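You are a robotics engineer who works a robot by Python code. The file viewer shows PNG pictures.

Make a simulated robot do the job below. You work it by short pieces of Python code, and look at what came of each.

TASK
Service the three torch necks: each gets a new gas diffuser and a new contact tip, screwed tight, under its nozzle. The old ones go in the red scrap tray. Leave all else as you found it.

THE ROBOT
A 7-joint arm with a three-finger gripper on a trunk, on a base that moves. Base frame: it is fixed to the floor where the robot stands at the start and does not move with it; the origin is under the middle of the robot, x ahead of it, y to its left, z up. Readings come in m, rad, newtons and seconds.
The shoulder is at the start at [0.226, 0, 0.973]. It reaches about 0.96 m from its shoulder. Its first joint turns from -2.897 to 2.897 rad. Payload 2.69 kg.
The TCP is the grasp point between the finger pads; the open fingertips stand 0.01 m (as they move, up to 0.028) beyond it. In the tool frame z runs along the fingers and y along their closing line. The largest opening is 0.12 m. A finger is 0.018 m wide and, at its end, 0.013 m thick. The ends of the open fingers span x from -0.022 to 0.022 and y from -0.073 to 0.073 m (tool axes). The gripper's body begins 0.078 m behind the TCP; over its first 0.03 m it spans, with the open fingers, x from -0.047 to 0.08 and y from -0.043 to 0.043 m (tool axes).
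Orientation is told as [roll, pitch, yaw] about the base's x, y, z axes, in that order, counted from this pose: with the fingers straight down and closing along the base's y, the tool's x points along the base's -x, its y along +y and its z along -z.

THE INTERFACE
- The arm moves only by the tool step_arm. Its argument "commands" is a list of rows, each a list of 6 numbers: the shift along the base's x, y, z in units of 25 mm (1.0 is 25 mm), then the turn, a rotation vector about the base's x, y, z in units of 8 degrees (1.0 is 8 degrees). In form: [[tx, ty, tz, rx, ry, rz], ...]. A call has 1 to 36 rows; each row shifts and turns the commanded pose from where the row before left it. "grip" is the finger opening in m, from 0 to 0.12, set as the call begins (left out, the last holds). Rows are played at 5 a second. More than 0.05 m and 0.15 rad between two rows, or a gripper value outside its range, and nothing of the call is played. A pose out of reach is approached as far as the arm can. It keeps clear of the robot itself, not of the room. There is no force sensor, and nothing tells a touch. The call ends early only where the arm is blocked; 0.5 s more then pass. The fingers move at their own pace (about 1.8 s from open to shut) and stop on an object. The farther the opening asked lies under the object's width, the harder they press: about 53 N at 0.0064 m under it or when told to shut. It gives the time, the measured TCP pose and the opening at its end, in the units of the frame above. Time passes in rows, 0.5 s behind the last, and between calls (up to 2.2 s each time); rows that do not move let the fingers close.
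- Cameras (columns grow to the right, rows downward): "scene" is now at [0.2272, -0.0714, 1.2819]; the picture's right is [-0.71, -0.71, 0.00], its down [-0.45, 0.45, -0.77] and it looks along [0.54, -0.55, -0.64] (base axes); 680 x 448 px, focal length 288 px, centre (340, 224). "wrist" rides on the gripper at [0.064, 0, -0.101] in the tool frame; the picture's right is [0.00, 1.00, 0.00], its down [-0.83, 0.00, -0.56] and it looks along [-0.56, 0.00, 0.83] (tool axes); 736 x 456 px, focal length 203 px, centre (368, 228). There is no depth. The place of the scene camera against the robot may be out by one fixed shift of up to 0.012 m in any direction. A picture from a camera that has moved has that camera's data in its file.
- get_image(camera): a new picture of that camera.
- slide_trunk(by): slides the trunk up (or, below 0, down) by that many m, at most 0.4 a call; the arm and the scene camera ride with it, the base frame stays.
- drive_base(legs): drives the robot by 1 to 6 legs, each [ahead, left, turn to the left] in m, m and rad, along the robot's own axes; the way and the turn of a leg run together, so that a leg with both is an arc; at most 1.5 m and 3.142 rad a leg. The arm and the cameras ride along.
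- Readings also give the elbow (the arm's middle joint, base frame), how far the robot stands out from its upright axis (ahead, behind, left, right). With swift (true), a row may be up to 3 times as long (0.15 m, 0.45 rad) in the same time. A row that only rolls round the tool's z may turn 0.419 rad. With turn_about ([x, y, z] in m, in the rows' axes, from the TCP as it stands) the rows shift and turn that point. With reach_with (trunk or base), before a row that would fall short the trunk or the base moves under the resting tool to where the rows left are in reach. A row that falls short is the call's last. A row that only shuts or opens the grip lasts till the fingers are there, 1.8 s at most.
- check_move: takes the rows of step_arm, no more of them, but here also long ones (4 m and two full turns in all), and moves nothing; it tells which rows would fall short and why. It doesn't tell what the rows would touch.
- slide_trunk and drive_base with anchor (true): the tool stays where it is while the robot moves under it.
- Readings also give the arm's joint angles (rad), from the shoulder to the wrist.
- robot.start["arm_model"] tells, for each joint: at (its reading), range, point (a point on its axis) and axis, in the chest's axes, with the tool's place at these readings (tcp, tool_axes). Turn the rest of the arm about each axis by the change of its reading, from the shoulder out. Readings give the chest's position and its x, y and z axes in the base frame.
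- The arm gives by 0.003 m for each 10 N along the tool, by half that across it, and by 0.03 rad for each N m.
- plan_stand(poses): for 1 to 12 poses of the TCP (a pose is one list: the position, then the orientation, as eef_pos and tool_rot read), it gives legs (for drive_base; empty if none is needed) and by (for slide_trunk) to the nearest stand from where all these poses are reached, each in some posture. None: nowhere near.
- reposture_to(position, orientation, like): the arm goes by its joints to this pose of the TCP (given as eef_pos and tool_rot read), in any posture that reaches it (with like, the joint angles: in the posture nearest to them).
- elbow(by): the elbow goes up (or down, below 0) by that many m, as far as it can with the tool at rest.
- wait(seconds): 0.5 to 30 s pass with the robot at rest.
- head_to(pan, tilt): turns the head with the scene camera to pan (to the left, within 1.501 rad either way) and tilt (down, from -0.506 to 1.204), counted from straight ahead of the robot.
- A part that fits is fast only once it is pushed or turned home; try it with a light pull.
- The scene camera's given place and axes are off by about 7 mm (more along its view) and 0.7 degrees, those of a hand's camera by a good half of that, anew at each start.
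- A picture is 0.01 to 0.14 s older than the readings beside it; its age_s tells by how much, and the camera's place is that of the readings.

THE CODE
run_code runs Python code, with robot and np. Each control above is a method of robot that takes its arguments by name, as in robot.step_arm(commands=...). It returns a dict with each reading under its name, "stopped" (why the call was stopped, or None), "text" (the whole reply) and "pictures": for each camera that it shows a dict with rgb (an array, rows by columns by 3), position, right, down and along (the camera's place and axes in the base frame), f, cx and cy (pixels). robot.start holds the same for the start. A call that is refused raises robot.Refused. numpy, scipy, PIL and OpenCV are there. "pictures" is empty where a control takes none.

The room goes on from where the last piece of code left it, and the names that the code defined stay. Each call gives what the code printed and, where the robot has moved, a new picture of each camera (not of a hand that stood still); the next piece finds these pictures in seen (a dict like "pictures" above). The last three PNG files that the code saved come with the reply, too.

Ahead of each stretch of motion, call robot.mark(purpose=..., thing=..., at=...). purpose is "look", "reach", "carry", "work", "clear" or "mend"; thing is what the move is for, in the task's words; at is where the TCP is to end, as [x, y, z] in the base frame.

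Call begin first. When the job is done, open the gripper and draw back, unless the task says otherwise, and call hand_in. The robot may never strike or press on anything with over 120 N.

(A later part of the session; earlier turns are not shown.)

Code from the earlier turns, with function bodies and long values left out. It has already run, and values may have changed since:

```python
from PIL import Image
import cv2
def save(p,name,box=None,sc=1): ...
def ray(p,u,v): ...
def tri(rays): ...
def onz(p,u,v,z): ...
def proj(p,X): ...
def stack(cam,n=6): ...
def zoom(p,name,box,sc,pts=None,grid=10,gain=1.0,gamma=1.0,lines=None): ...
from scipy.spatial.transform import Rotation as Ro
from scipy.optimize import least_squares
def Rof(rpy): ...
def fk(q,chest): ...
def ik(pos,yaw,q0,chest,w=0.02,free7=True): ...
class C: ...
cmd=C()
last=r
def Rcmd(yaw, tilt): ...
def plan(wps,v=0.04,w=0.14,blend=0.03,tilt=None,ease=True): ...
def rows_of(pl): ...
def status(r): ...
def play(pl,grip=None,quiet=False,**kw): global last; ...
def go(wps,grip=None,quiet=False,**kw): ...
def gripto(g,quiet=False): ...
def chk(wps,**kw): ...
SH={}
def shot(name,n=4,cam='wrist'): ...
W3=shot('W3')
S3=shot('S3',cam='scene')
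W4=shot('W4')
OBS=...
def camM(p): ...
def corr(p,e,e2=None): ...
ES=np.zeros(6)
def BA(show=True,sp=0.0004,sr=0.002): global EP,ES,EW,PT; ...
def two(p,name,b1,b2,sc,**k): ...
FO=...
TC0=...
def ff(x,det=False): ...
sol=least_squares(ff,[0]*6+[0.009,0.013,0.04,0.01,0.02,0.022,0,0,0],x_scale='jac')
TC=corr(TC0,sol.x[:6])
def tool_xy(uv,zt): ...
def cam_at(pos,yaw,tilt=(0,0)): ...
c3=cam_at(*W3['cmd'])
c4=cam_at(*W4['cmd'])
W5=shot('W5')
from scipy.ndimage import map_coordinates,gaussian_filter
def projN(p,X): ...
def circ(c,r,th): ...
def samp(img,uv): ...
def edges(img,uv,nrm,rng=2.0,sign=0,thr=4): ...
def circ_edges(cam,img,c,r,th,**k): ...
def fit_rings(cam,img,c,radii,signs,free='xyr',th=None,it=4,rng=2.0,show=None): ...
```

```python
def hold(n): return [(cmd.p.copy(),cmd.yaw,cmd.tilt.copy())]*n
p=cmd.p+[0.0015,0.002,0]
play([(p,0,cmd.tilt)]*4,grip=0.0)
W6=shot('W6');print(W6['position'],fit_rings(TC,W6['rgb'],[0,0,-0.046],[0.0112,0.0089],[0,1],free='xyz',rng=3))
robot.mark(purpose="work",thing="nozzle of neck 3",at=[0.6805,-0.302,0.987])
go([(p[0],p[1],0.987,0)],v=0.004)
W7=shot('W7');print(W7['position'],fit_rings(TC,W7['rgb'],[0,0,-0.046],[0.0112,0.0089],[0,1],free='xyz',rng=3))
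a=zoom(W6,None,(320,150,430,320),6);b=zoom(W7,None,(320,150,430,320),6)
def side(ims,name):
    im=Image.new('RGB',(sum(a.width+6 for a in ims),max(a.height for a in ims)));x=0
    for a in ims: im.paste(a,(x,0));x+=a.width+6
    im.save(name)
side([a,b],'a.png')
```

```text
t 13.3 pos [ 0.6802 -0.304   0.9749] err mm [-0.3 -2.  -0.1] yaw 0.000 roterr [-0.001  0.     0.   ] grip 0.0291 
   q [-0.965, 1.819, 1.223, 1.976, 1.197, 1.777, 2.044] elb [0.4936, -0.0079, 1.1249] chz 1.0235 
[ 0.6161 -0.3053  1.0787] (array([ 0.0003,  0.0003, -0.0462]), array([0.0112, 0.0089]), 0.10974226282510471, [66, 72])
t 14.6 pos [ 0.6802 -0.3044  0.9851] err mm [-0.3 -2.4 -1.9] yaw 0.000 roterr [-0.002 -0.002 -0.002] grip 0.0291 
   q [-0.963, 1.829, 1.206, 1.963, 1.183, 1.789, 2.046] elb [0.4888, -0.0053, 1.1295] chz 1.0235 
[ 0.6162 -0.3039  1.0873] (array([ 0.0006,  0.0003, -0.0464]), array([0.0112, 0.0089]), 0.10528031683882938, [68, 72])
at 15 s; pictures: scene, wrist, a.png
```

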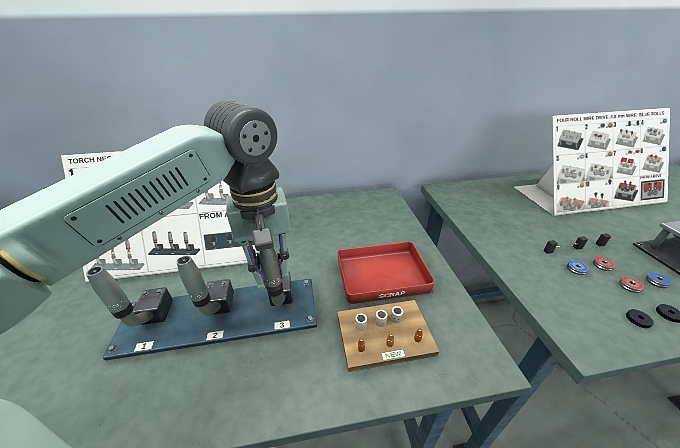

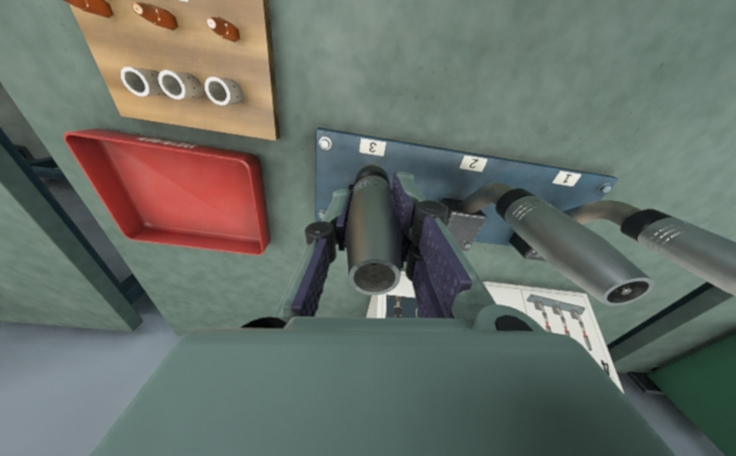

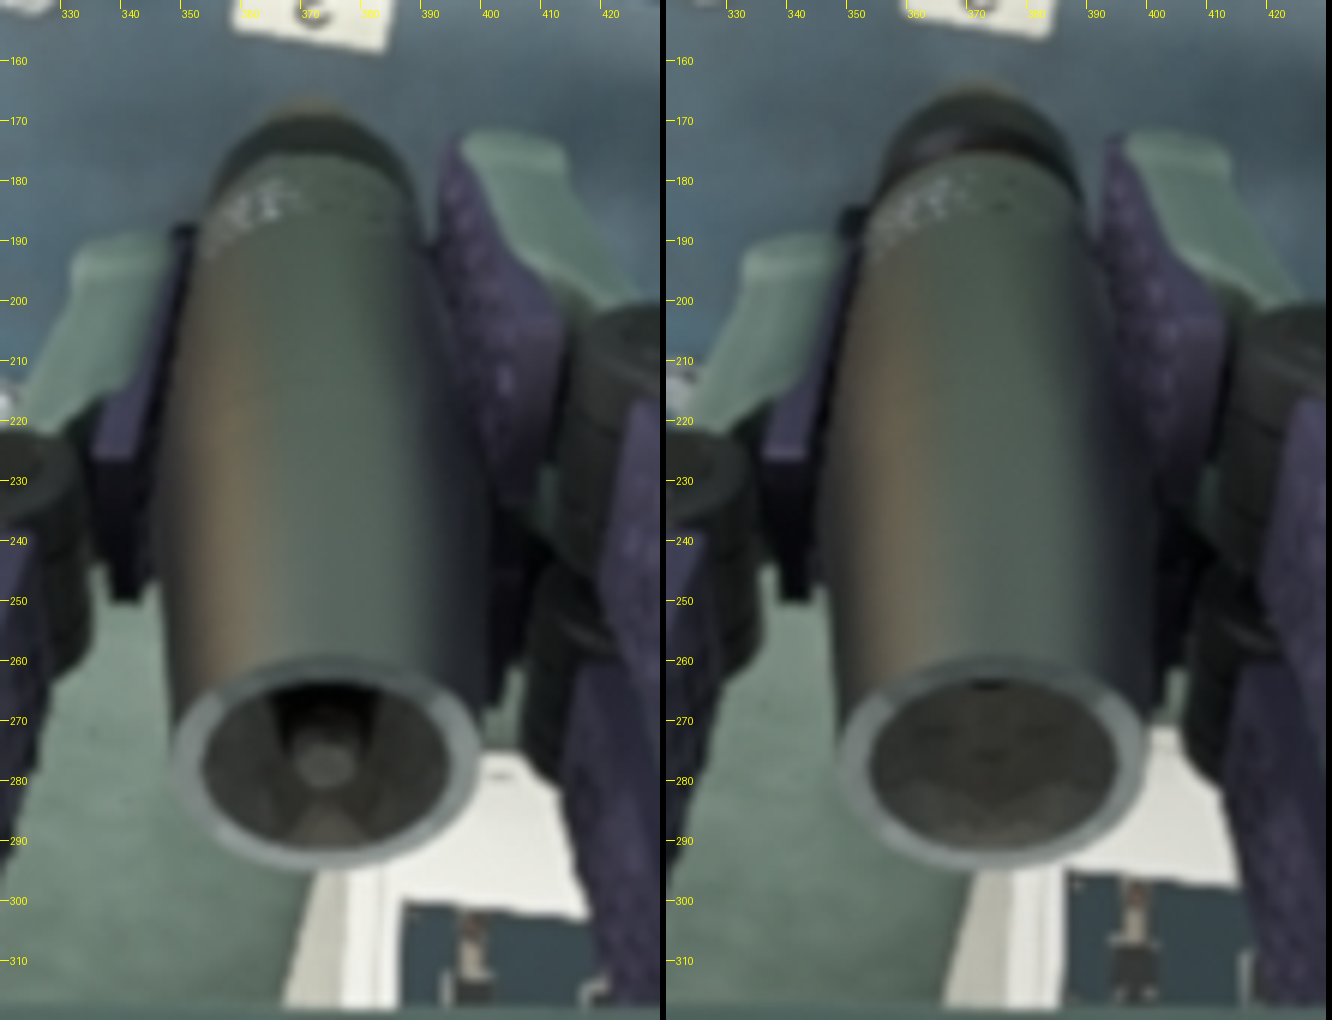

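```python
for z in(0.044,0.048,0.052): print(z,projN(TC,[[0.0005+0.0149,0,z]]))
Sc=corr(S3,ES)
for dz in(0.008,0.010,0.012): print(dz,proj(Sc,PT['bFL']),proj(Sc,PT['bFL']-[0,0,dz]))
robot.mark(purpose="carry",thing="nozzle of neck 3",at=[0.578,-0.288,0.872])
p=cmd.p.copy()
go([(p[0],p[1],1.02,0,0.02),(p[0],p[1],1.105,0,0.035),(0.578,-0.287,1.10,0),(0.578,-0.287,0.885,0)],blend=0.02)
W8=shot('W8');S8=shot('S8',cam='scene');print(W8['position'],fit_rings(TC,W8['rgb'],[0,0,-0.046],[0.0112,0.0089],[0,1],free='xyz',rng=3))
zoom(S8,'a.png',(170,230,340,400),6)
zoom(W8,'b.png',(300,130,560,320),5)
```

```text
0.044 [[372.1638 173.9826]]
0.048 [[372.1074 172.2484]]
0.052 [[372.0534 170.5858]]
0.008 [348.1724 368.3663] [348.1307 370.6755]
0.01 [348.1724 368.3663] [348.1205 371.2463]
0.012 [348.1724 368.3663] [348.1102 371.8144]
t 17.9 pos [ 0.5765 -0.2886  0.8832] err mm [-1.5 -1.6 -1.8] yaw 0.000 roterr [-0.001  0.    -0.002] grip 0.0291 
   q [-1.196, 1.761, 1.328, 2.41, 1.264, 1.587, 1.897] elb [0.4287, 0.0425, 1.1009] chz 1.0247 
[ 0.5117 -0.2885  0.9861] (array([ 0.0008,  0.0004, -0.0467]), array([0.0112, 0.0089]), 0.10125066816216372, [68, 72])
at 18 s; pictures: scene, wrist, a.png, b.png
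```

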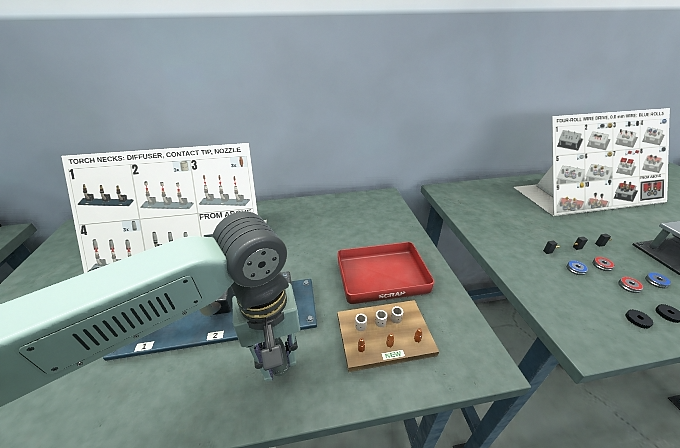

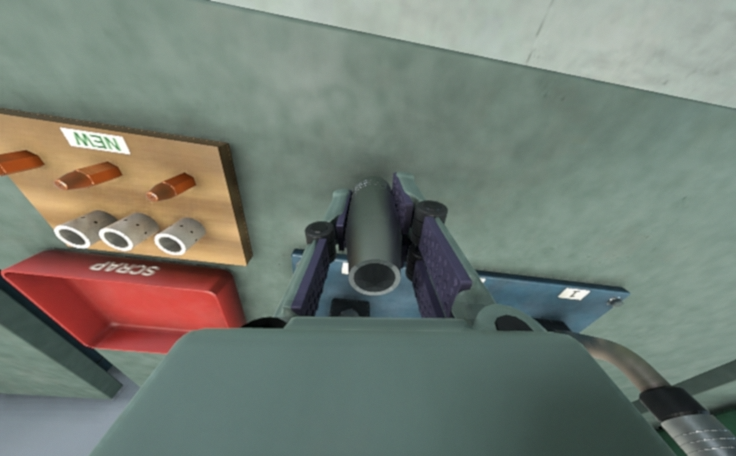

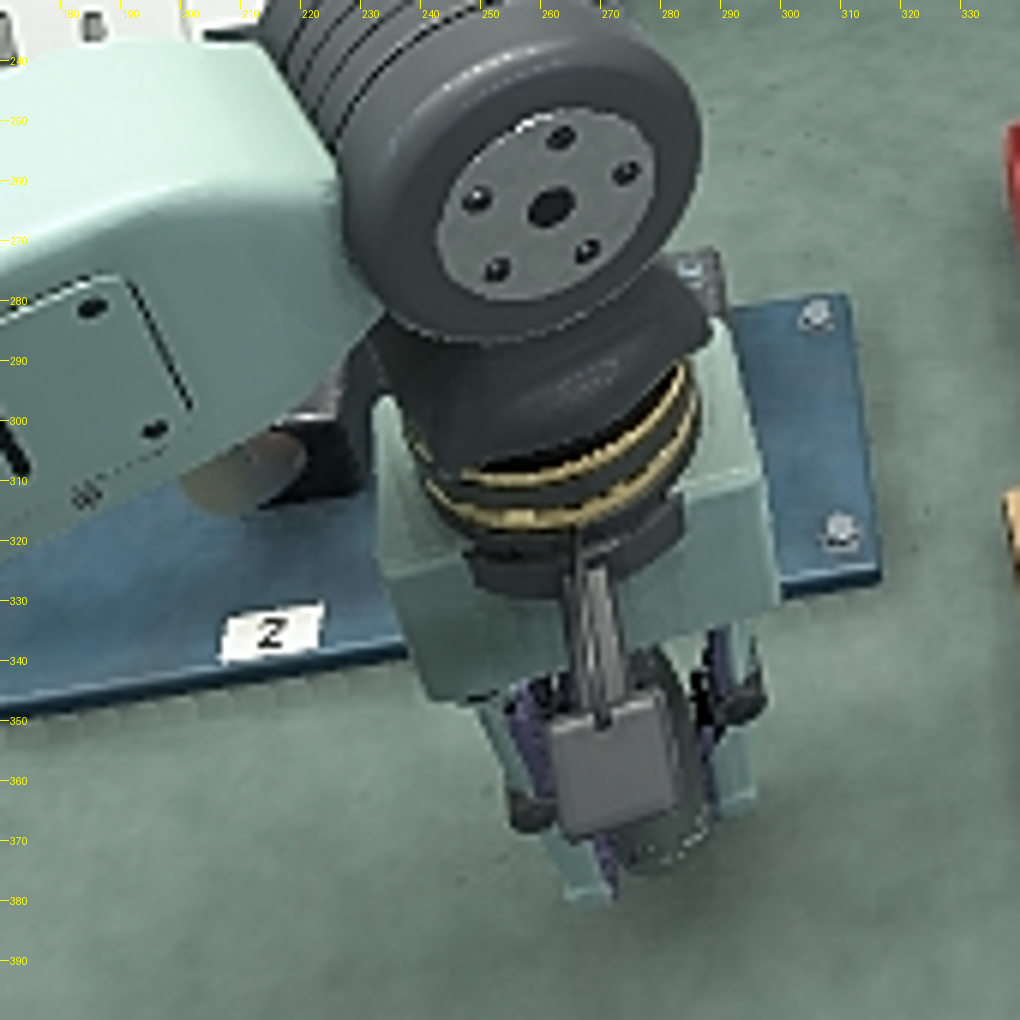

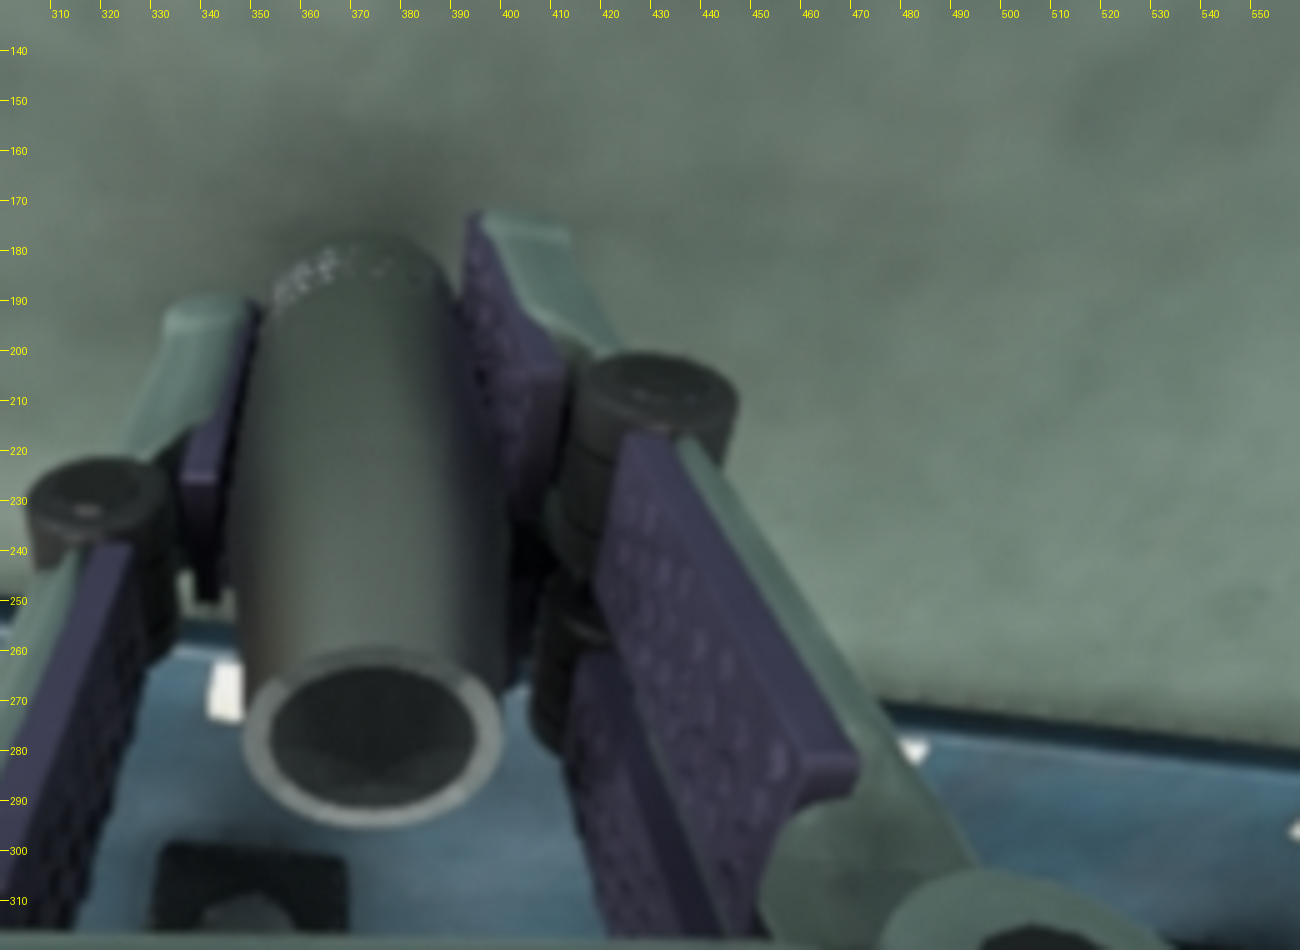

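```python
zoom(W8,'a.png',(0,105,260,275),5.3,gamma=0.85)
```

```text
at 18 s; pictures: a.png
```

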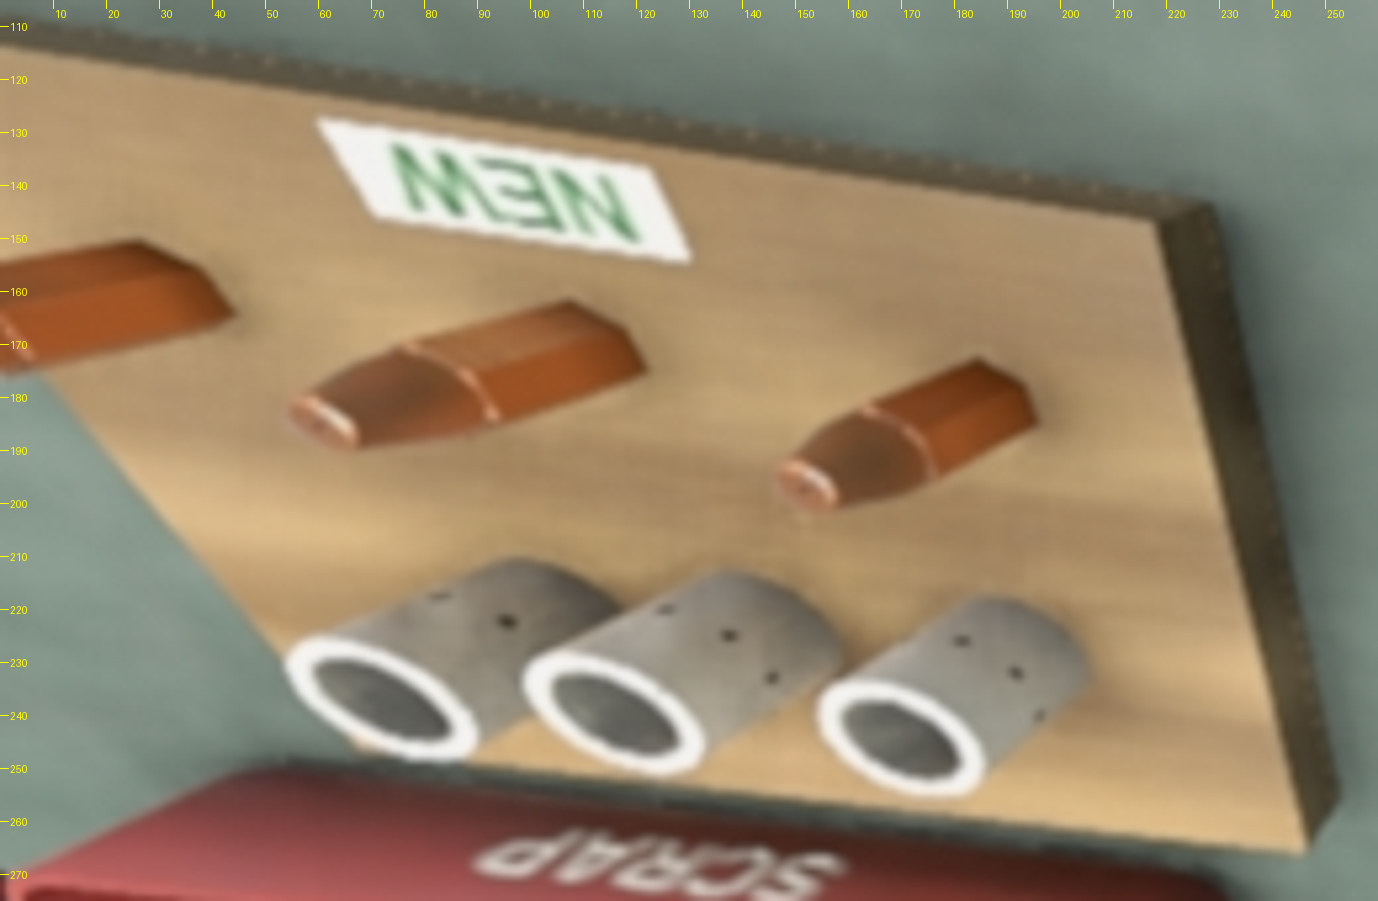

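```python
OBS['W8']=dict(bFL=(218.1,147.1),bBL=(246.2,265.9),tA=(152.2,196.7),tB=(61.3,184.6),dA=(170.0,244.3),dB=(116.0,239.6),dC=(71.9,236.8))
OBS['W5']=dict(l3=(373.8,150.4),scr=(325.3,147.3),n3=(379.0,278.2))
GM=np.array([0.0644,-0.0004,-0.1029])
def toolpose(p):
    Rg=camM(p)@camM(TC0).T
    if 'R' in p:
        R=Ro.from_matrix([Rg,p['R']]).mean().as_matrix();return (p['tcp']+p['position']-R@GM)/2,R
    return p['position']-Rg@GM,Rg
def wcam(pos,R,T=None):
    T=TC if T is None else T
    q=dict(T);q.update(position=pos+R@T['position'],right=R@T['right'],down=R@T['down'],along=R@T['along']);return q
def wc(p): return wcam(*toolpose(p))
XF=sol.x.copy()
def BA(show=True,sp=0.0005,sr=0.002):
    global XF,ES,PT,EP,TC
    names=sorted({k for o in OBS.values() for k in o});names=[n for n in names if sum(n in o for o in OBS.values())>1]
    ims=list(OBS);TP={i:toolpose(SH[i]) for i in ims if i[0]=='W'}
    X0=np.array([tri([ray(wc(SH[i]) if i[0]=='W' else corr(SH[i],ES),*OBS[i][n]) for i in ims if n in OBS[i]])[0] for n in names])
    n0=21;n1=n0+6*len(ims)
    def f(x,det=False):
        T=corr(TC0,x[:6]);es=x[15:21];ep=x[n0:n1].reshape(-1,6);X=x[n1:].reshape(-1,3);res=[];D={}
        for j,i in enumerate(ims):
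            p=wcam(TP[i][0]+ep[j][:3],Ro.from_rotvec(ep[j][3:]).as_matrix()@TP[i][1],T) if i[0]=='W' else corr(SH[i],es,ep[j])
            for n,uv in OBS[i].items():
                if n in names: e=proj(p,X[names.index(n)])-uv;res+=list(e/0.3);D[i,n]=e
        res+=list(ff(x[:15])*0.7)+list(es/np.r_[[.006]*3,[.009]*3])+list((ep/np.r_[[sp]*3,[sr]*3]).ravel())
        return D if det else np.array(res)
    so=least_squares(f,np.r_[XF,ES,np.zeros(6*len(ims)),X0.ravel()],loss='soft_l1',f_scale=2,x_scale='jac')
    x=so.x;XF,ES=x[:15],x[15:21];EP=dict(zip(ims,x[n0:n1].reshape(-1,6)));PT=dict(zip(names,x[n1:].reshape(-1,3)));TC=corr(TC0,XF[:6])
    sd=np.sqrt(np.diag(np.linalg.inv(so.jac.T@so.jac)));D=f(x,True)
    print('XF',XF,'sd',sd[:6]);print('TC',TC['position'],'ES',ES,'rms',np.sqrt(np.mean([e@e/2 for e in D.values()])))
    print({k:e.round(1) for k,e in D.items() if np.abs(e).max()>0.8})
    if show:
        for k,n in enumerate(names): print(n,PT[n],(sd[n1+3*k:][:3]*1000).round(1))
        for i in ims: print(i,EP[i])
def wcf(n):
    p,R=toolpose(SH[n]);e=EP[n];return wcam(p+e[:3],Ro.from_rotvec(e[3:]).as_matrix()@R)
BA()
c=wcf('W8')
for n,uv in(('bFL',(228.9,143.5)),('bBL',(253.2,255.9))): print(tri([ray(c,*uv),(PT[n],np.array([0,0,1.]))]))
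```

```text
XF [-0.0026  0.0012 -0.007   0.0012 -0.0004 -0.0133  0.0087  0.0131  0.0465
  0.0101  0.0256  0.0271  0.0006  0.0016  0.0001] sd [0.0003 0.0005 0.0011 0.0025 0.0022 0.0012]
TC [ 0.0669 -0.0026 -0.1075] ES [ 0.0074  0.0018  0.004  -0.0049  0.001   0.009 ] rms 0.1692435414528858
{}
NEW [ 0.5407 -0.488   0.8357] [0.9 0.6 1.4]
bBL [ 0.6624 -0.418   0.8356] [0.9 0.6 1.3]
bBR [ 0.6393 -0.5879  0.8361] [0.9 0.8 1.4]
bFL [ 0.5436 -0.4017  0.834 ] [0.8 0.5 1.4]
bFR [ 0.5206 -0.5726  0.8319] [0.9 0.7 1.5]
dA [ 0.6147 -0.4531  0.8602] [0.8 0.6 1.3]
dB [ 0.6104 -0.4942  0.8605] [0.8 0.6 1.3]
dC [ 0.6082 -0.528   0.8605] [0.8 0.6 1.3]
l1 [ 0.705  -0.0457  0.8304] [1.2 1.4 2.1]
l2 [ 0.6872 -0.1745  0.8307] [1.  0.9 1.8]
l3 [ 0.6689 -0.3034  0.8315] [0.9 0.6 2.1]
n1 [ 0.7128 -0.0467  1.0236] [1.2 1.6 1.6]
n2 [ 0.6953 -0.175   1.0232] [1.  0.9 1.5]
n3 [ 0.6768 -0.3042  1.0244] [0.8 0.3 1.4]
scr [ 0.6654 -0.3605  0.8321] [0.8 0.6 1.5]
tA [ 0.569  -0.436   0.8661] [0.7 0.5 1.3]
tB [ 0.5614 -0.4906  0.8661] [0.8 0.6 1.3]
tC [ 0.554  -0.545   0.8665] [0.8 0.7 1.4]
W3 [-0.0004 -0.0001  0.0001 -0.0011  0.0005  0.0019]
W4 [ 0.0001 -0.     -0.0003 -0.0004 -0.0003 -0.    ]
S3 [ 0.     -0.0001 -0.     -0.0005  0.0001  0.0006]
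S2 [-0.      0.0001  0.      0.0008  0.0001 -0.0009]
W2 [ 0.0002  0.0001 -0.     -0.0002 -0.0006 -0.0022]
W8 [-0.0003  0.0003 -0.0004  0.001  -0.      0.0009]
W5 [ 0.0004 -0.0003  0.0008 -0.0003  0.001  -0.0004]
(array([ 0.5437, -0.4016,  0.8205]), [0.00016087570056634722, 0.0001608757005666203])
(array([ 0.6623, -0.4181,  0.82  ]), [0.0001584407653368235, 0.00015844076533676237])
at 18 s; pictures: none, as the robot has not moved
```

```python
go([(0.578,-0.287,0.866,0,0.012),(0.578,-0.287,0.857,0,0.004)])
W9=shot('W9');print(toolpose(W9)[0],fit_rings(TC,W9['rgb'],[0,0,-0.046],[0.0112,0.0089],[0,1],free='xyz',rng=3))
zoom(W9,'b.png',(300,130,460,320),5)
```

```text
t 19.2 pos [ 0.578  -0.2884  0.857 ] err mm [ 0.  -1.4  0. ] yaw 0.000 roterr [-0.001  0.    -0.002] grip 0.0291 
   q [-1.19, 1.735, 1.4, 2.424, 1.333, 1.557, 1.89] elb [0.4313, 0.0429, 1.0929] chz 1.0246 
[ 0.5779 -0.2878  0.8576] (array([ 0.0005,  0.0005, -0.0469]), array([0.0112, 0.0089]), 0.10174476382146441, [63, 72])
at 19 s; pictures: scene, wrist, b.png
```

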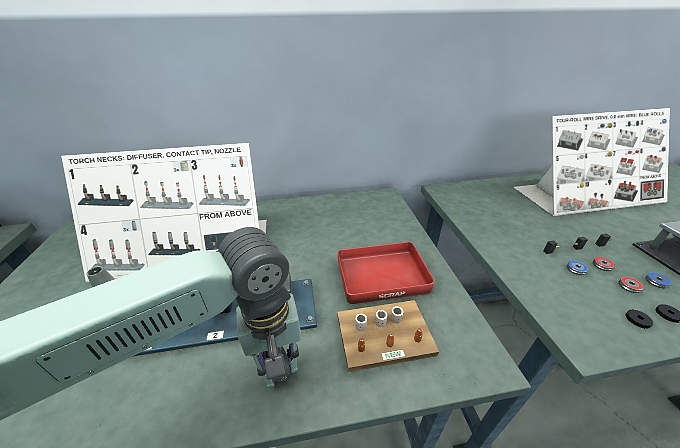

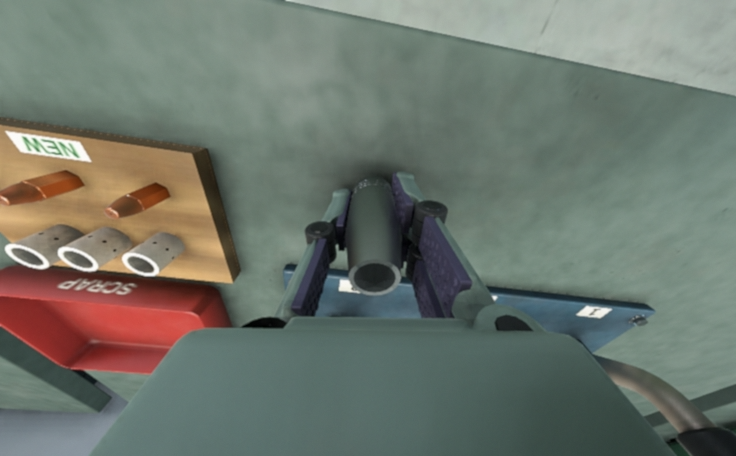

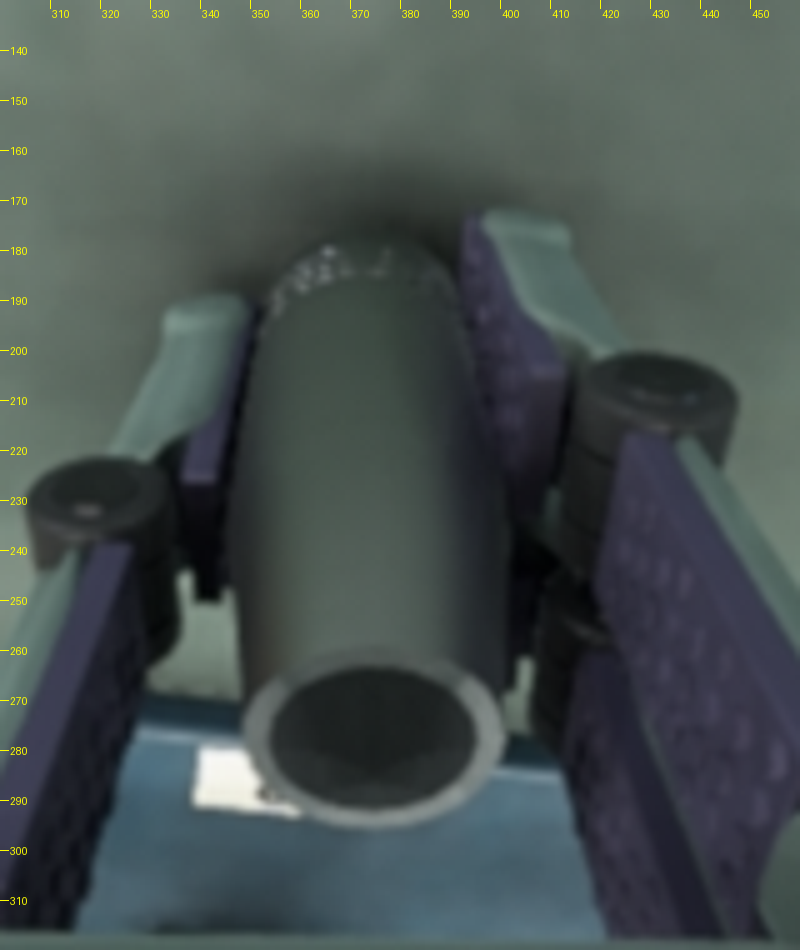

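```python
def flow(p,q,pts,win=21):
    a=cv2.cvtColor(np.clip(p['rgb'],0,255).astype(np.uint8),cv2.COLOR_RGB2GRAY);b=cv2.cvtColor(np.clip(q['rgb'],0,255).astype(np.uint8),cv2.COLOR_RGB2GRAY)
    P=np.array(pts,np.float32).reshape(-1,1,2)-0.5
    n,st,er=cv2.calcOpticalFlowPyrLK(a,b,P,None,winSize=(win,win),maxLevel=3,criteria=(3,50,0.001))
    return (n-P).reshape(-1,2)
go([(0.578,-0.287,0.8545,0,0.004)])
W10=shot('W10');print(toolpose(W10)[0])
print(flow(W9,W10,[(50,147),(145,263),(208,150),(595,312),(375,278)]))
c=wc(W9);X=onz(c,50,147,0.835);print('per mm down',proj(c,X+[0,0,0.001])-proj(c,X))
```

```text
t 19.7 pos [ 0.5771 -0.288   0.8548] err mm [-0.9 -1.   0.3] yaw 0.000 roterr [-0.001  0.001 -0.002] grip 0.0291 
   q [-1.189, 1.731, 1.408, 2.428, 1.342, 1.553, 1.888] elb [0.4309, 0.0437, 1.0876] chz 1.0246 
[ 0.5771 -0.2877  0.8549]
[[-7.1939  1.5665]
 [-4.2491  3.7643]
 [-2.7089  1.1563]
 [ 2.8499  3.0424]
 [ 0.0479  0.3134]]
per mm down [-2.1424  0.3649]
at 20 s; pictures: scene, wrist
```

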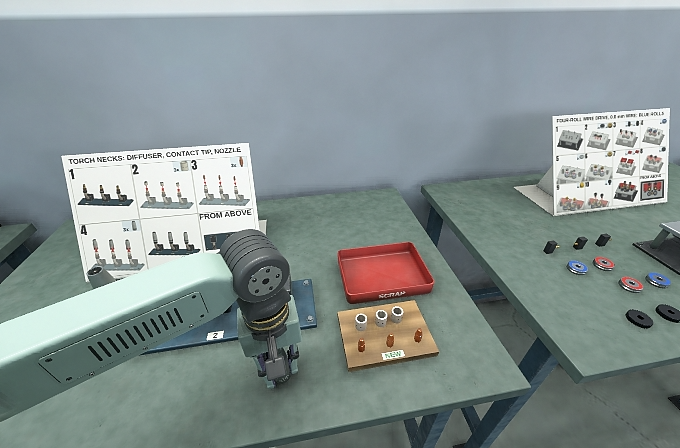

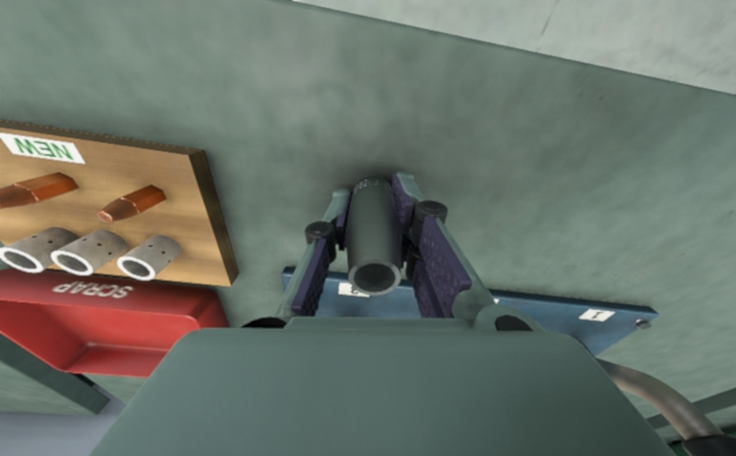

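```python
robot.mark(purpose="clear",thing="nozzle of neck 3",at=[0.578,-0.287,0.96])
gripto(0.055)
W11=shot('W11');print(fit_rings(TC,W11['rgb'],[0,0,-0.046],[0.0112,0.0089],[0,1],free='xyz',rng=3),fit_rings(TC,W10['rgb'],[0,0,-0.046],[0.0112,0.0089],[0,1],free='xyz',rng=3))
print(flow(W10,W11,[(50,147),(145,263),(208,150),(595,312),(375,278)]))
robot.mark(purpose="reach",thing="nozzle of neck 2",at=[0.697,-0.174,0.975])
go([(0.578,-0.287,0.97,0),(0.60,-0.25,1.075,0),(0.6975,-0.1735,1.075,0),(0.6975,-0.1735,1.04,0)],blend=0.03)
W12=shot('W12');S12=shot('S12',cam='scene');print(toolpose(W12)[0])
zoom(S12,'a.png',(230,235,330,400),6)
zoom(W12,'b.png',(160,120,420,270),5,gamma=0.8)
```

```text
t 20.7 pos [ 0.5771 -0.2881  0.8549] err mm [-0.9 -1.1  0.4] yaw 0.000 roterr [-0.001  0.001 -0.002] grip 0.0546 
   q [-1.189, 1.731, 1.408, 2.428, 1.342, 1.553, 1.888] elb [0.4315, 0.0418, 1.0886] chz 1.0247 
(array([ 0.0001,  0.0005, -0.0453]), array([0.0112, 0.0089]), 0.10060576133507308, [66, 72]) (array([ 0.0005,  0.0005, -0.0469]), array([0.0112, 0.0089]), 0.06706260105782802, [60, 72])
[[  0.4533  -0.0024]
 [  0.4091  -0.1349]
 [  0.1718  -0.2991]
 [  0.0484  -0.1445]
 [ 27.9203 -72.6285]]
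t 23.3 pos [ 0.6972 -0.1718  1.0414] err mm [-0.3  1.7  1.4] yaw 0.000 roterr [-0.001  0.001 -0.002] grip 0.0546 
   q [-1.194, 1.901, 1.162, 1.772, 1.143, 1.88, 2.423] elb [0.4232, 0.027, 1.1566] chz 1.0244 
[ 0.6977 -0.1714  1.0422]
at 23 s; pictures: scene, wrist, a.png, b.png
```

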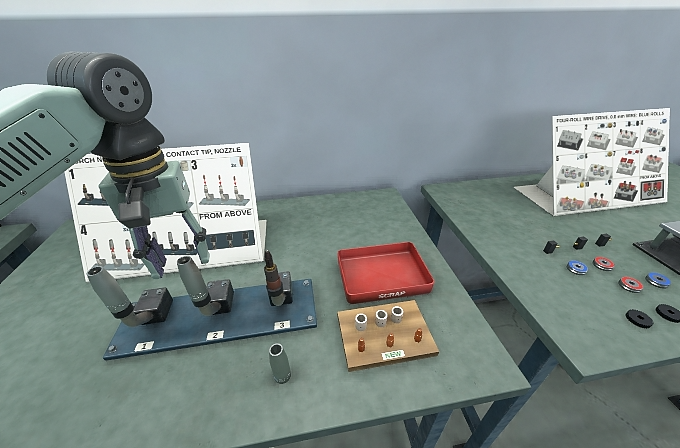

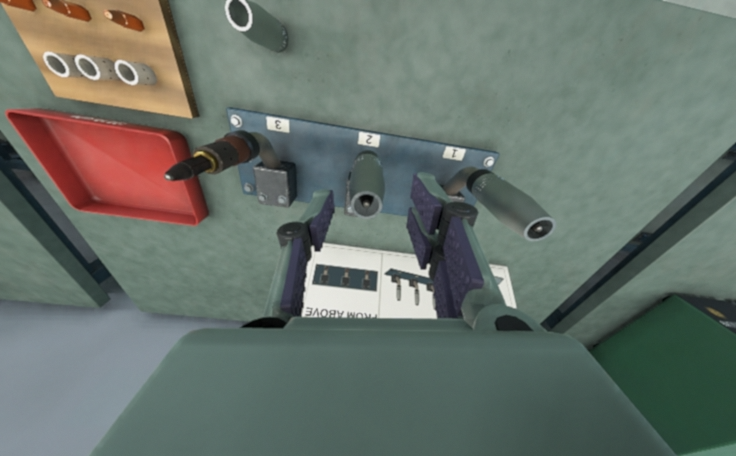

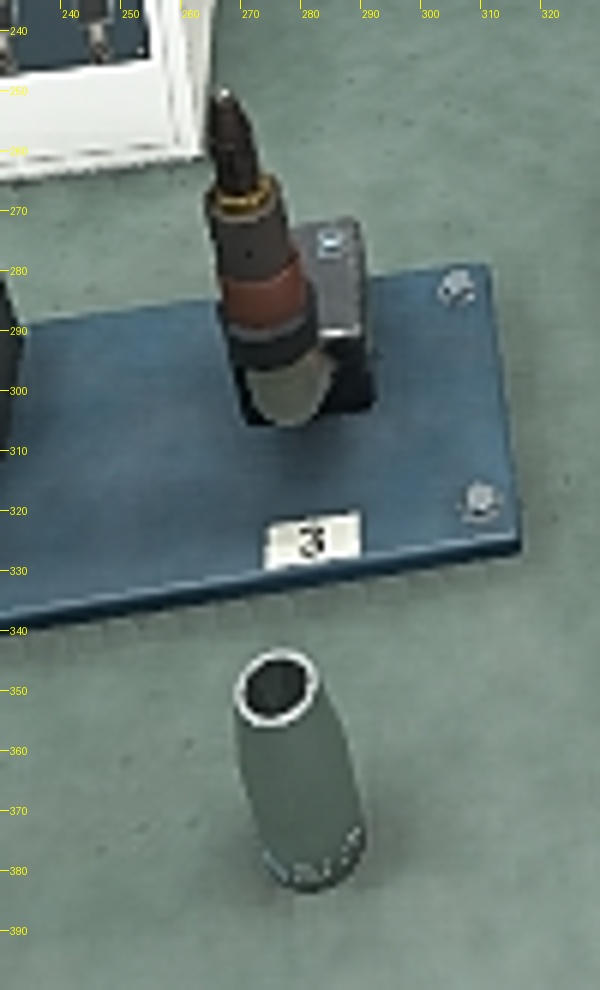

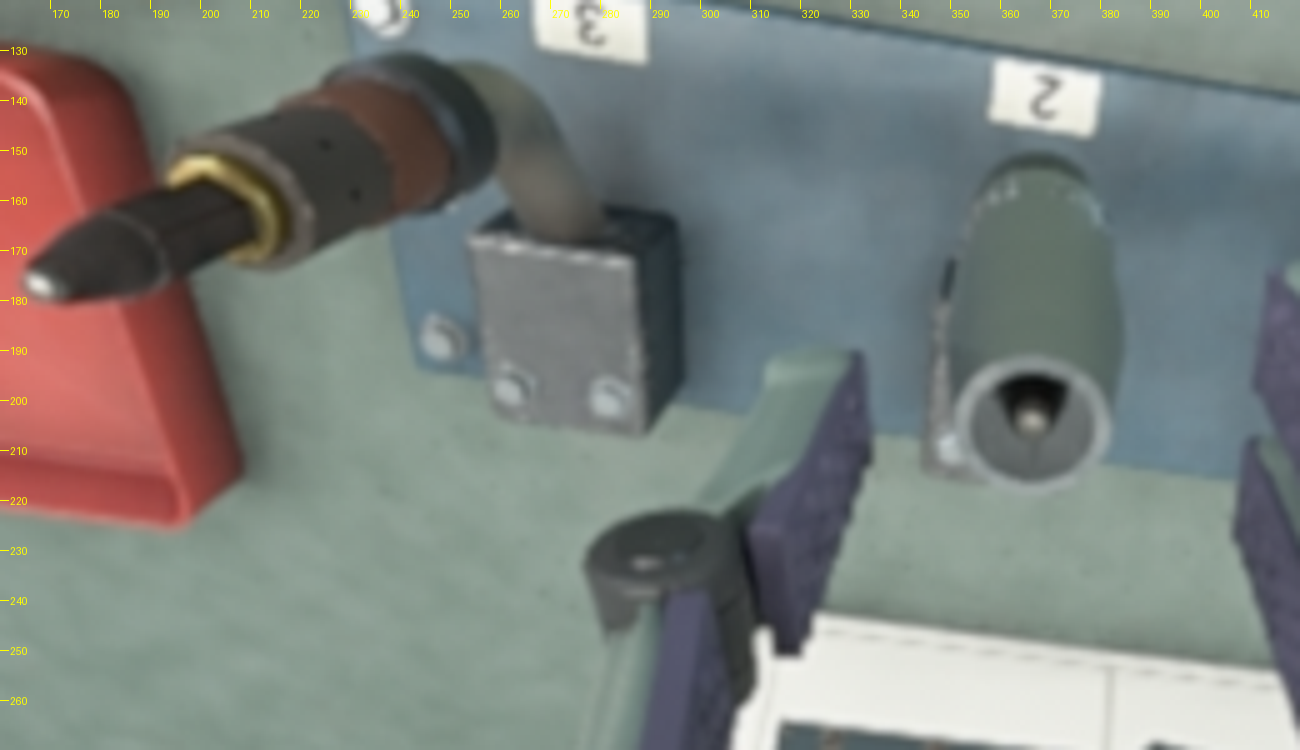

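```python
def nozzle_tool(W,z0,guess=None):
    c0=[0,0,z0] if guess is None else onz(TC,*guess,z0)
    a=fit_rings(TC,W['rgb'],c0,[0.0112,0.0089],[0,1],free='xyr',rng=3)
    b=fit_rings(TC,W['rgb'],a[0],[0.0112,0.0089],[0,1],free='xyz',rng=1.5)
    P,R=toolpose(W);print(' ring zfix',a[0],a[1],round(a[2],2),a[3],'free',b[0],'world',P+R@a[0],P+R@b[0]);return a[0],b[0]
a,b=nozzle_tool(W12,toolpose(W12)[0][2]-1.022,(366.5,204.5))
P,R=toolpose(W12);T=P+R@a
go([(T[0],T[1]-0.001,1.02,0),(T[0],T[1]-0.001,0.975,0)],v=0.02)
W13=shot('W13');a,b=nozzle_tool(W13,-0.047)
```

```text
ring zfix [ 0.0005 -0.0039  0.0202] [0.0087 0.0087] 0.18 [72, 72] free [-0.0006 -0.004   0.0227] world [ 0.6971 -0.1753  1.022 ] [ 0.6983 -0.1754  1.0195]
t 24.7 pos [ 0.6967 -0.1764  0.9741] err mm [-0.4 -0.1 -0.9] yaw 0.000 roterr [-0.001  0.001 -0.002] grip 0.0546 
   q [-1.213, 1.808, 1.25, 1.895, 1.236, 1.789, 2.379] elb [0.4233, 0.0405, 1.1187] chz 1.0244 
 ring zfix [-0.0015  0.0006 -0.047 ] [0.0111 0.0085] 0.41 [35, 18] free [-0.0013  0.0005 -0.047 ] world [ 0.6981 -0.1756  1.0209] [ 0.6979 -0.1757  1.0208]
at 25 s; pictures: scene, wrist
```

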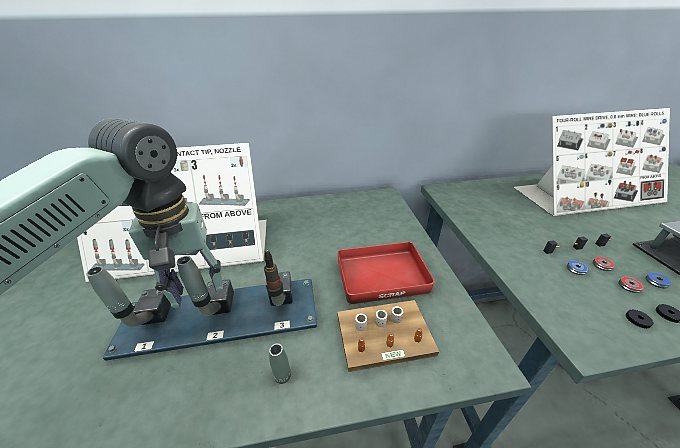

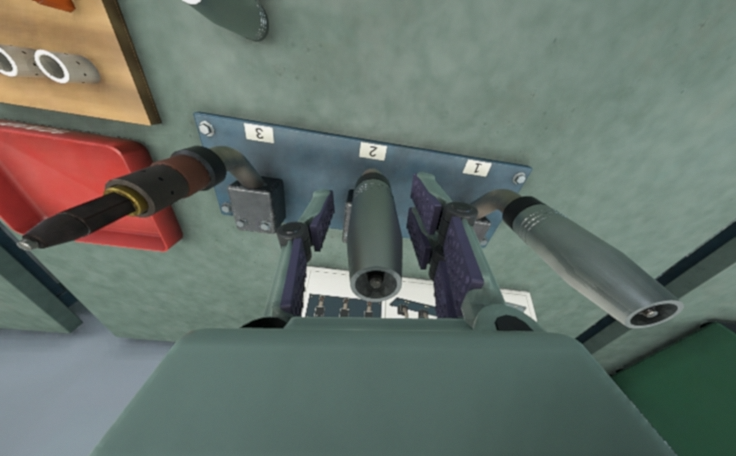

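```python
a,b=nozzle_tool(W13,-0.048,(376.3,283.5))
th=np.linspace(0,2*np.pi,73)
zoom(W13,'a.png',(330,150,430,320),5,lines=[projN(TC,circ(b,0.0112,th)),projN(TC,circ(b,0.0089,th))])
zoom(W13,'b.png',(0,130,240,270),5.5,gamma=0.7)
```

```text
ring zfix [-0.0025  0.0012 -0.048 ] [0.0113 0.009 ] 0.1 [67, 72] free [-0.0019  0.0011 -0.0485] world [ 0.6991 -0.1751  1.0219] [ 0.6985 -0.1751  1.0224]
at 25 s; pictures: a.png, b.png
```

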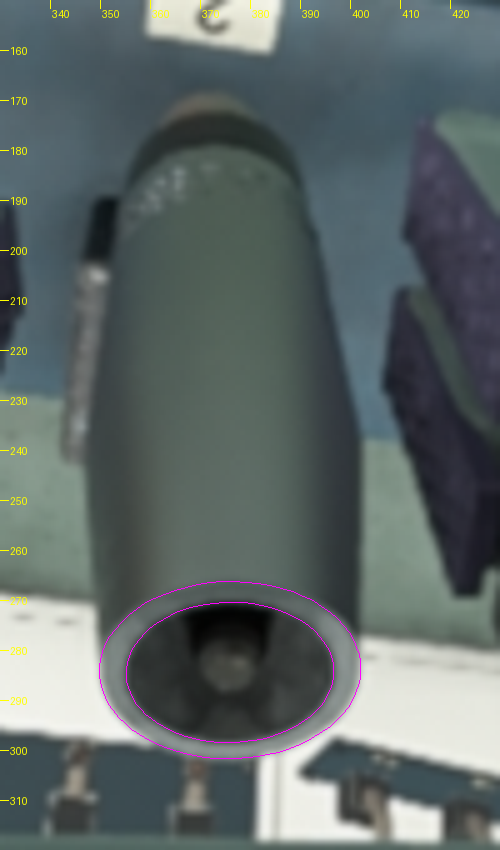

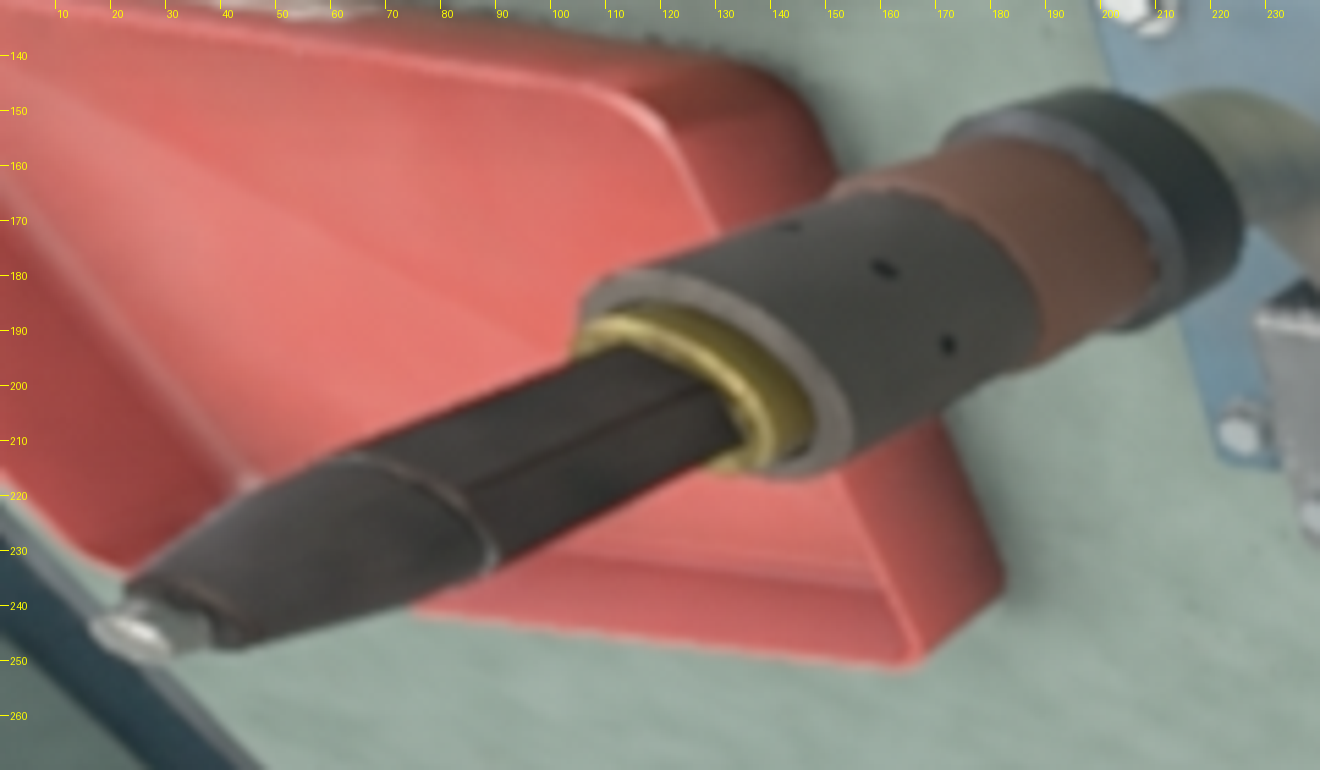

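```python
p=cmd.p+[0.002,0.0007,0.003]
play([(p,0,cmd.tilt)]*4,grip=0.0)
W14=shot('W14');a,b=nozzle_tool(W14,-0.0455,(374,276))
NOZ={3:dict(cmd=np.array([0.6805,-0.302,0.975]),pose=toolpose(W6)[0],park=np.array([0.5771,-0.288]))}
NOZ[2]=dict(cmd=p.copy(),pose=toolpose(W14)[0],inh=b)
assert 0.027<last['grip_width']<0.031
robot.mark(purpose="work",thing="nozzle of neck 2",at=[p[0],p[1],1.105])
go([(p[0],p[1],0.992,0)],v=0.006)
assert last['eef_pos'][2]>0.987
robot.mark(purpose="carry",thing="nozzle of neck 2",at=[0.595,-0.16,0.855])
zs=0.9002+b[2]-0.001
go([(p[0],p[1],1.02,0,0.02),(p[0],p[1],1.105,0,0.035),(0.595,-0.16,1.10,0),(0.595,-0.16,zs+0.012,0),(0.595,-0.16,zs,0,0.005)],blend=0.02)
W15=shot('W15');a,b=nozzle_tool(W15,-0.0455,(374,276))
```

```text
t 25.6 pos [ 0.6977 -0.1743  0.9772] err mm [-1.4  1.3 -0.8] yaw 0.000 roterr [-0.001  0.    -0.002] grip 0.0288 
   q [-1.21, 1.812, 1.244, 1.885, 1.23, 1.794, 2.384] elb [0.4215, 0.042, 1.1211] chz 1.0244 
 ring zfix [ 0.0006  0.0006 -0.0455] [0.0109 0.0088] 0.1 [68, 72] free [-0.001   0.0007 -0.044 ] world [ 0.6969 -0.1743  1.0232] [ 0.6985 -0.1742  1.0217]
t 26.9 pos [ 0.6976 -0.1758  0.9919] err mm [-1.5 -0.2 -0.1] yaw 0.000 roterr [ 0.001  0.001 -0.   ] grip 0.0288 
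   q [-1.203, 1.831, 1.227, 1.862, 1.211, 1.815, 2.386] elb [0.4216, 0.038, 1.1302] chz 1.0245 
t 30.4 pos [ 0.5936 -0.1616  0.8555] err mm [-1.4 -1.6  0.3] yaw 0.000 roterr [-0.001  0.    -0.002] grip 0.0288 
   q [-1.506, 1.688, 1.414, 2.321, 1.377, 1.604, 2.309] elb [0.3276, 0.0799, 1.0722] chz 1.0242 
 ring zfix [ 0.0006  0.0006 -0.0455] [0.0111 0.0088] 0.1 [66, 72] free [-0.0002  0.0006 -0.0448] world [ 0.5931 -0.1614  0.901 ] [ 0.5939 -0.1613  0.9003]
at 30 s; pictures: scene, wrist
```

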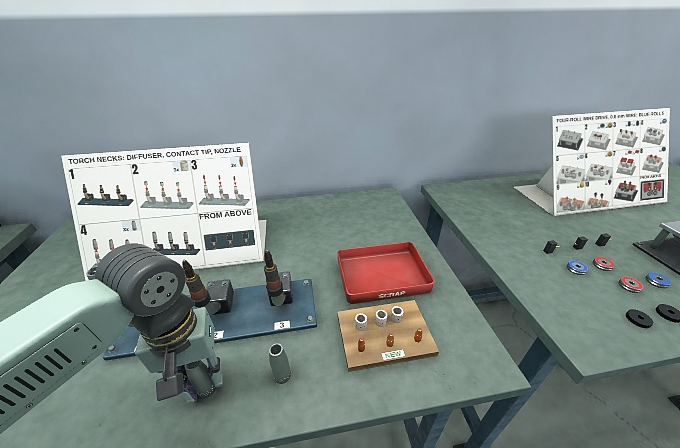

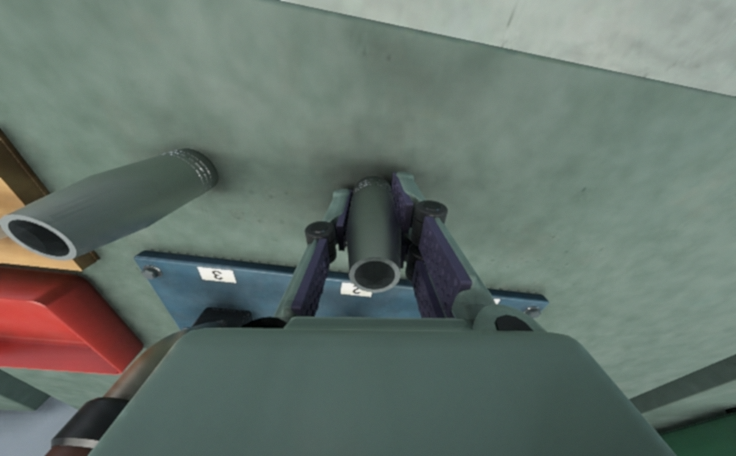

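```python
robot.mark(purpose="clear",thing="nozzle of neck 2",at=[0.595,-0.16,0.96])
gripto(0.055)
W16=shot('W16');a,b=nozzle_tool(W16,-0.0448,(374,275));P,R=toolpose(W16);NOZ[2]['park']=(P+R@b)[:2];NOZ[2]['parkcmd']=cmd.p.copy()
robot.mark(purpose="reach",thing="nozzle of neck 1",at=[0.716,-0.046,0.978])
wp=[(0.595,-0.16,0.97,0),(0.617,-0.125,1.075,0),(0.7165,-0.0465,1.075,0),(0.7165,-0.0465,1.03,0),(0.7165,-0.0465,0.978,0,0.02)]
chk(wp)
go(wp,blend=0.03)
W17=shot('W17');a,b=nozzle_tool(W17,-0.044,(374,275))
zoom(W17,'a.png',(330,150,430,320),5,lines=[projN(TC,circ(b,0.0112,th)),projN(TC,circ(b,0.0089,th))])
```

```text
t 31.4 pos [ 0.5932 -0.1616  0.8549] err mm [-1.8 -1.6 -0.3] yaw 0.000 roterr [-0.001  0.    -0.002] grip 0.0549 
   q [-1.506, 1.686, 1.417, 2.321, 1.381, 1.602, 2.309] elb [0.3255, 0.0794, 1.071] chz 1.0242 
 ring zfix [-0.0014  0.0006 -0.0448] [0.0114 0.009 ] 0.1 [65, 72] free [-0.0004  0.0006 -0.0457] world [ 0.5948 -0.1606  0.8996] [ 0.5939 -0.1607  0.9005]
every row is in reach
t 34.6 pos [ 0.7132 -0.0463  0.9796] err mm [-3.3  0.2  1.6] yaw 0.000 roterr [-0.001  0.     0.   ] grip 0.0549 
   q [-1.333, 1.798, 1.286, 1.669, 1.307, 1.824, 2.737] elb [0.3856, 0.0591, 1.1164] chz 1.0241 
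 ring zfix [-0.001   0.0008 -0.044 ] [0.011  0.0089] 0.11 [65, 72] free [-0.0019  0.0008 -0.0431] world [ 0.7151 -0.0455  1.0224] [ 0.716  -0.0455  1.0216]
at 35 s; pictures: scene, wrist, a.png
```

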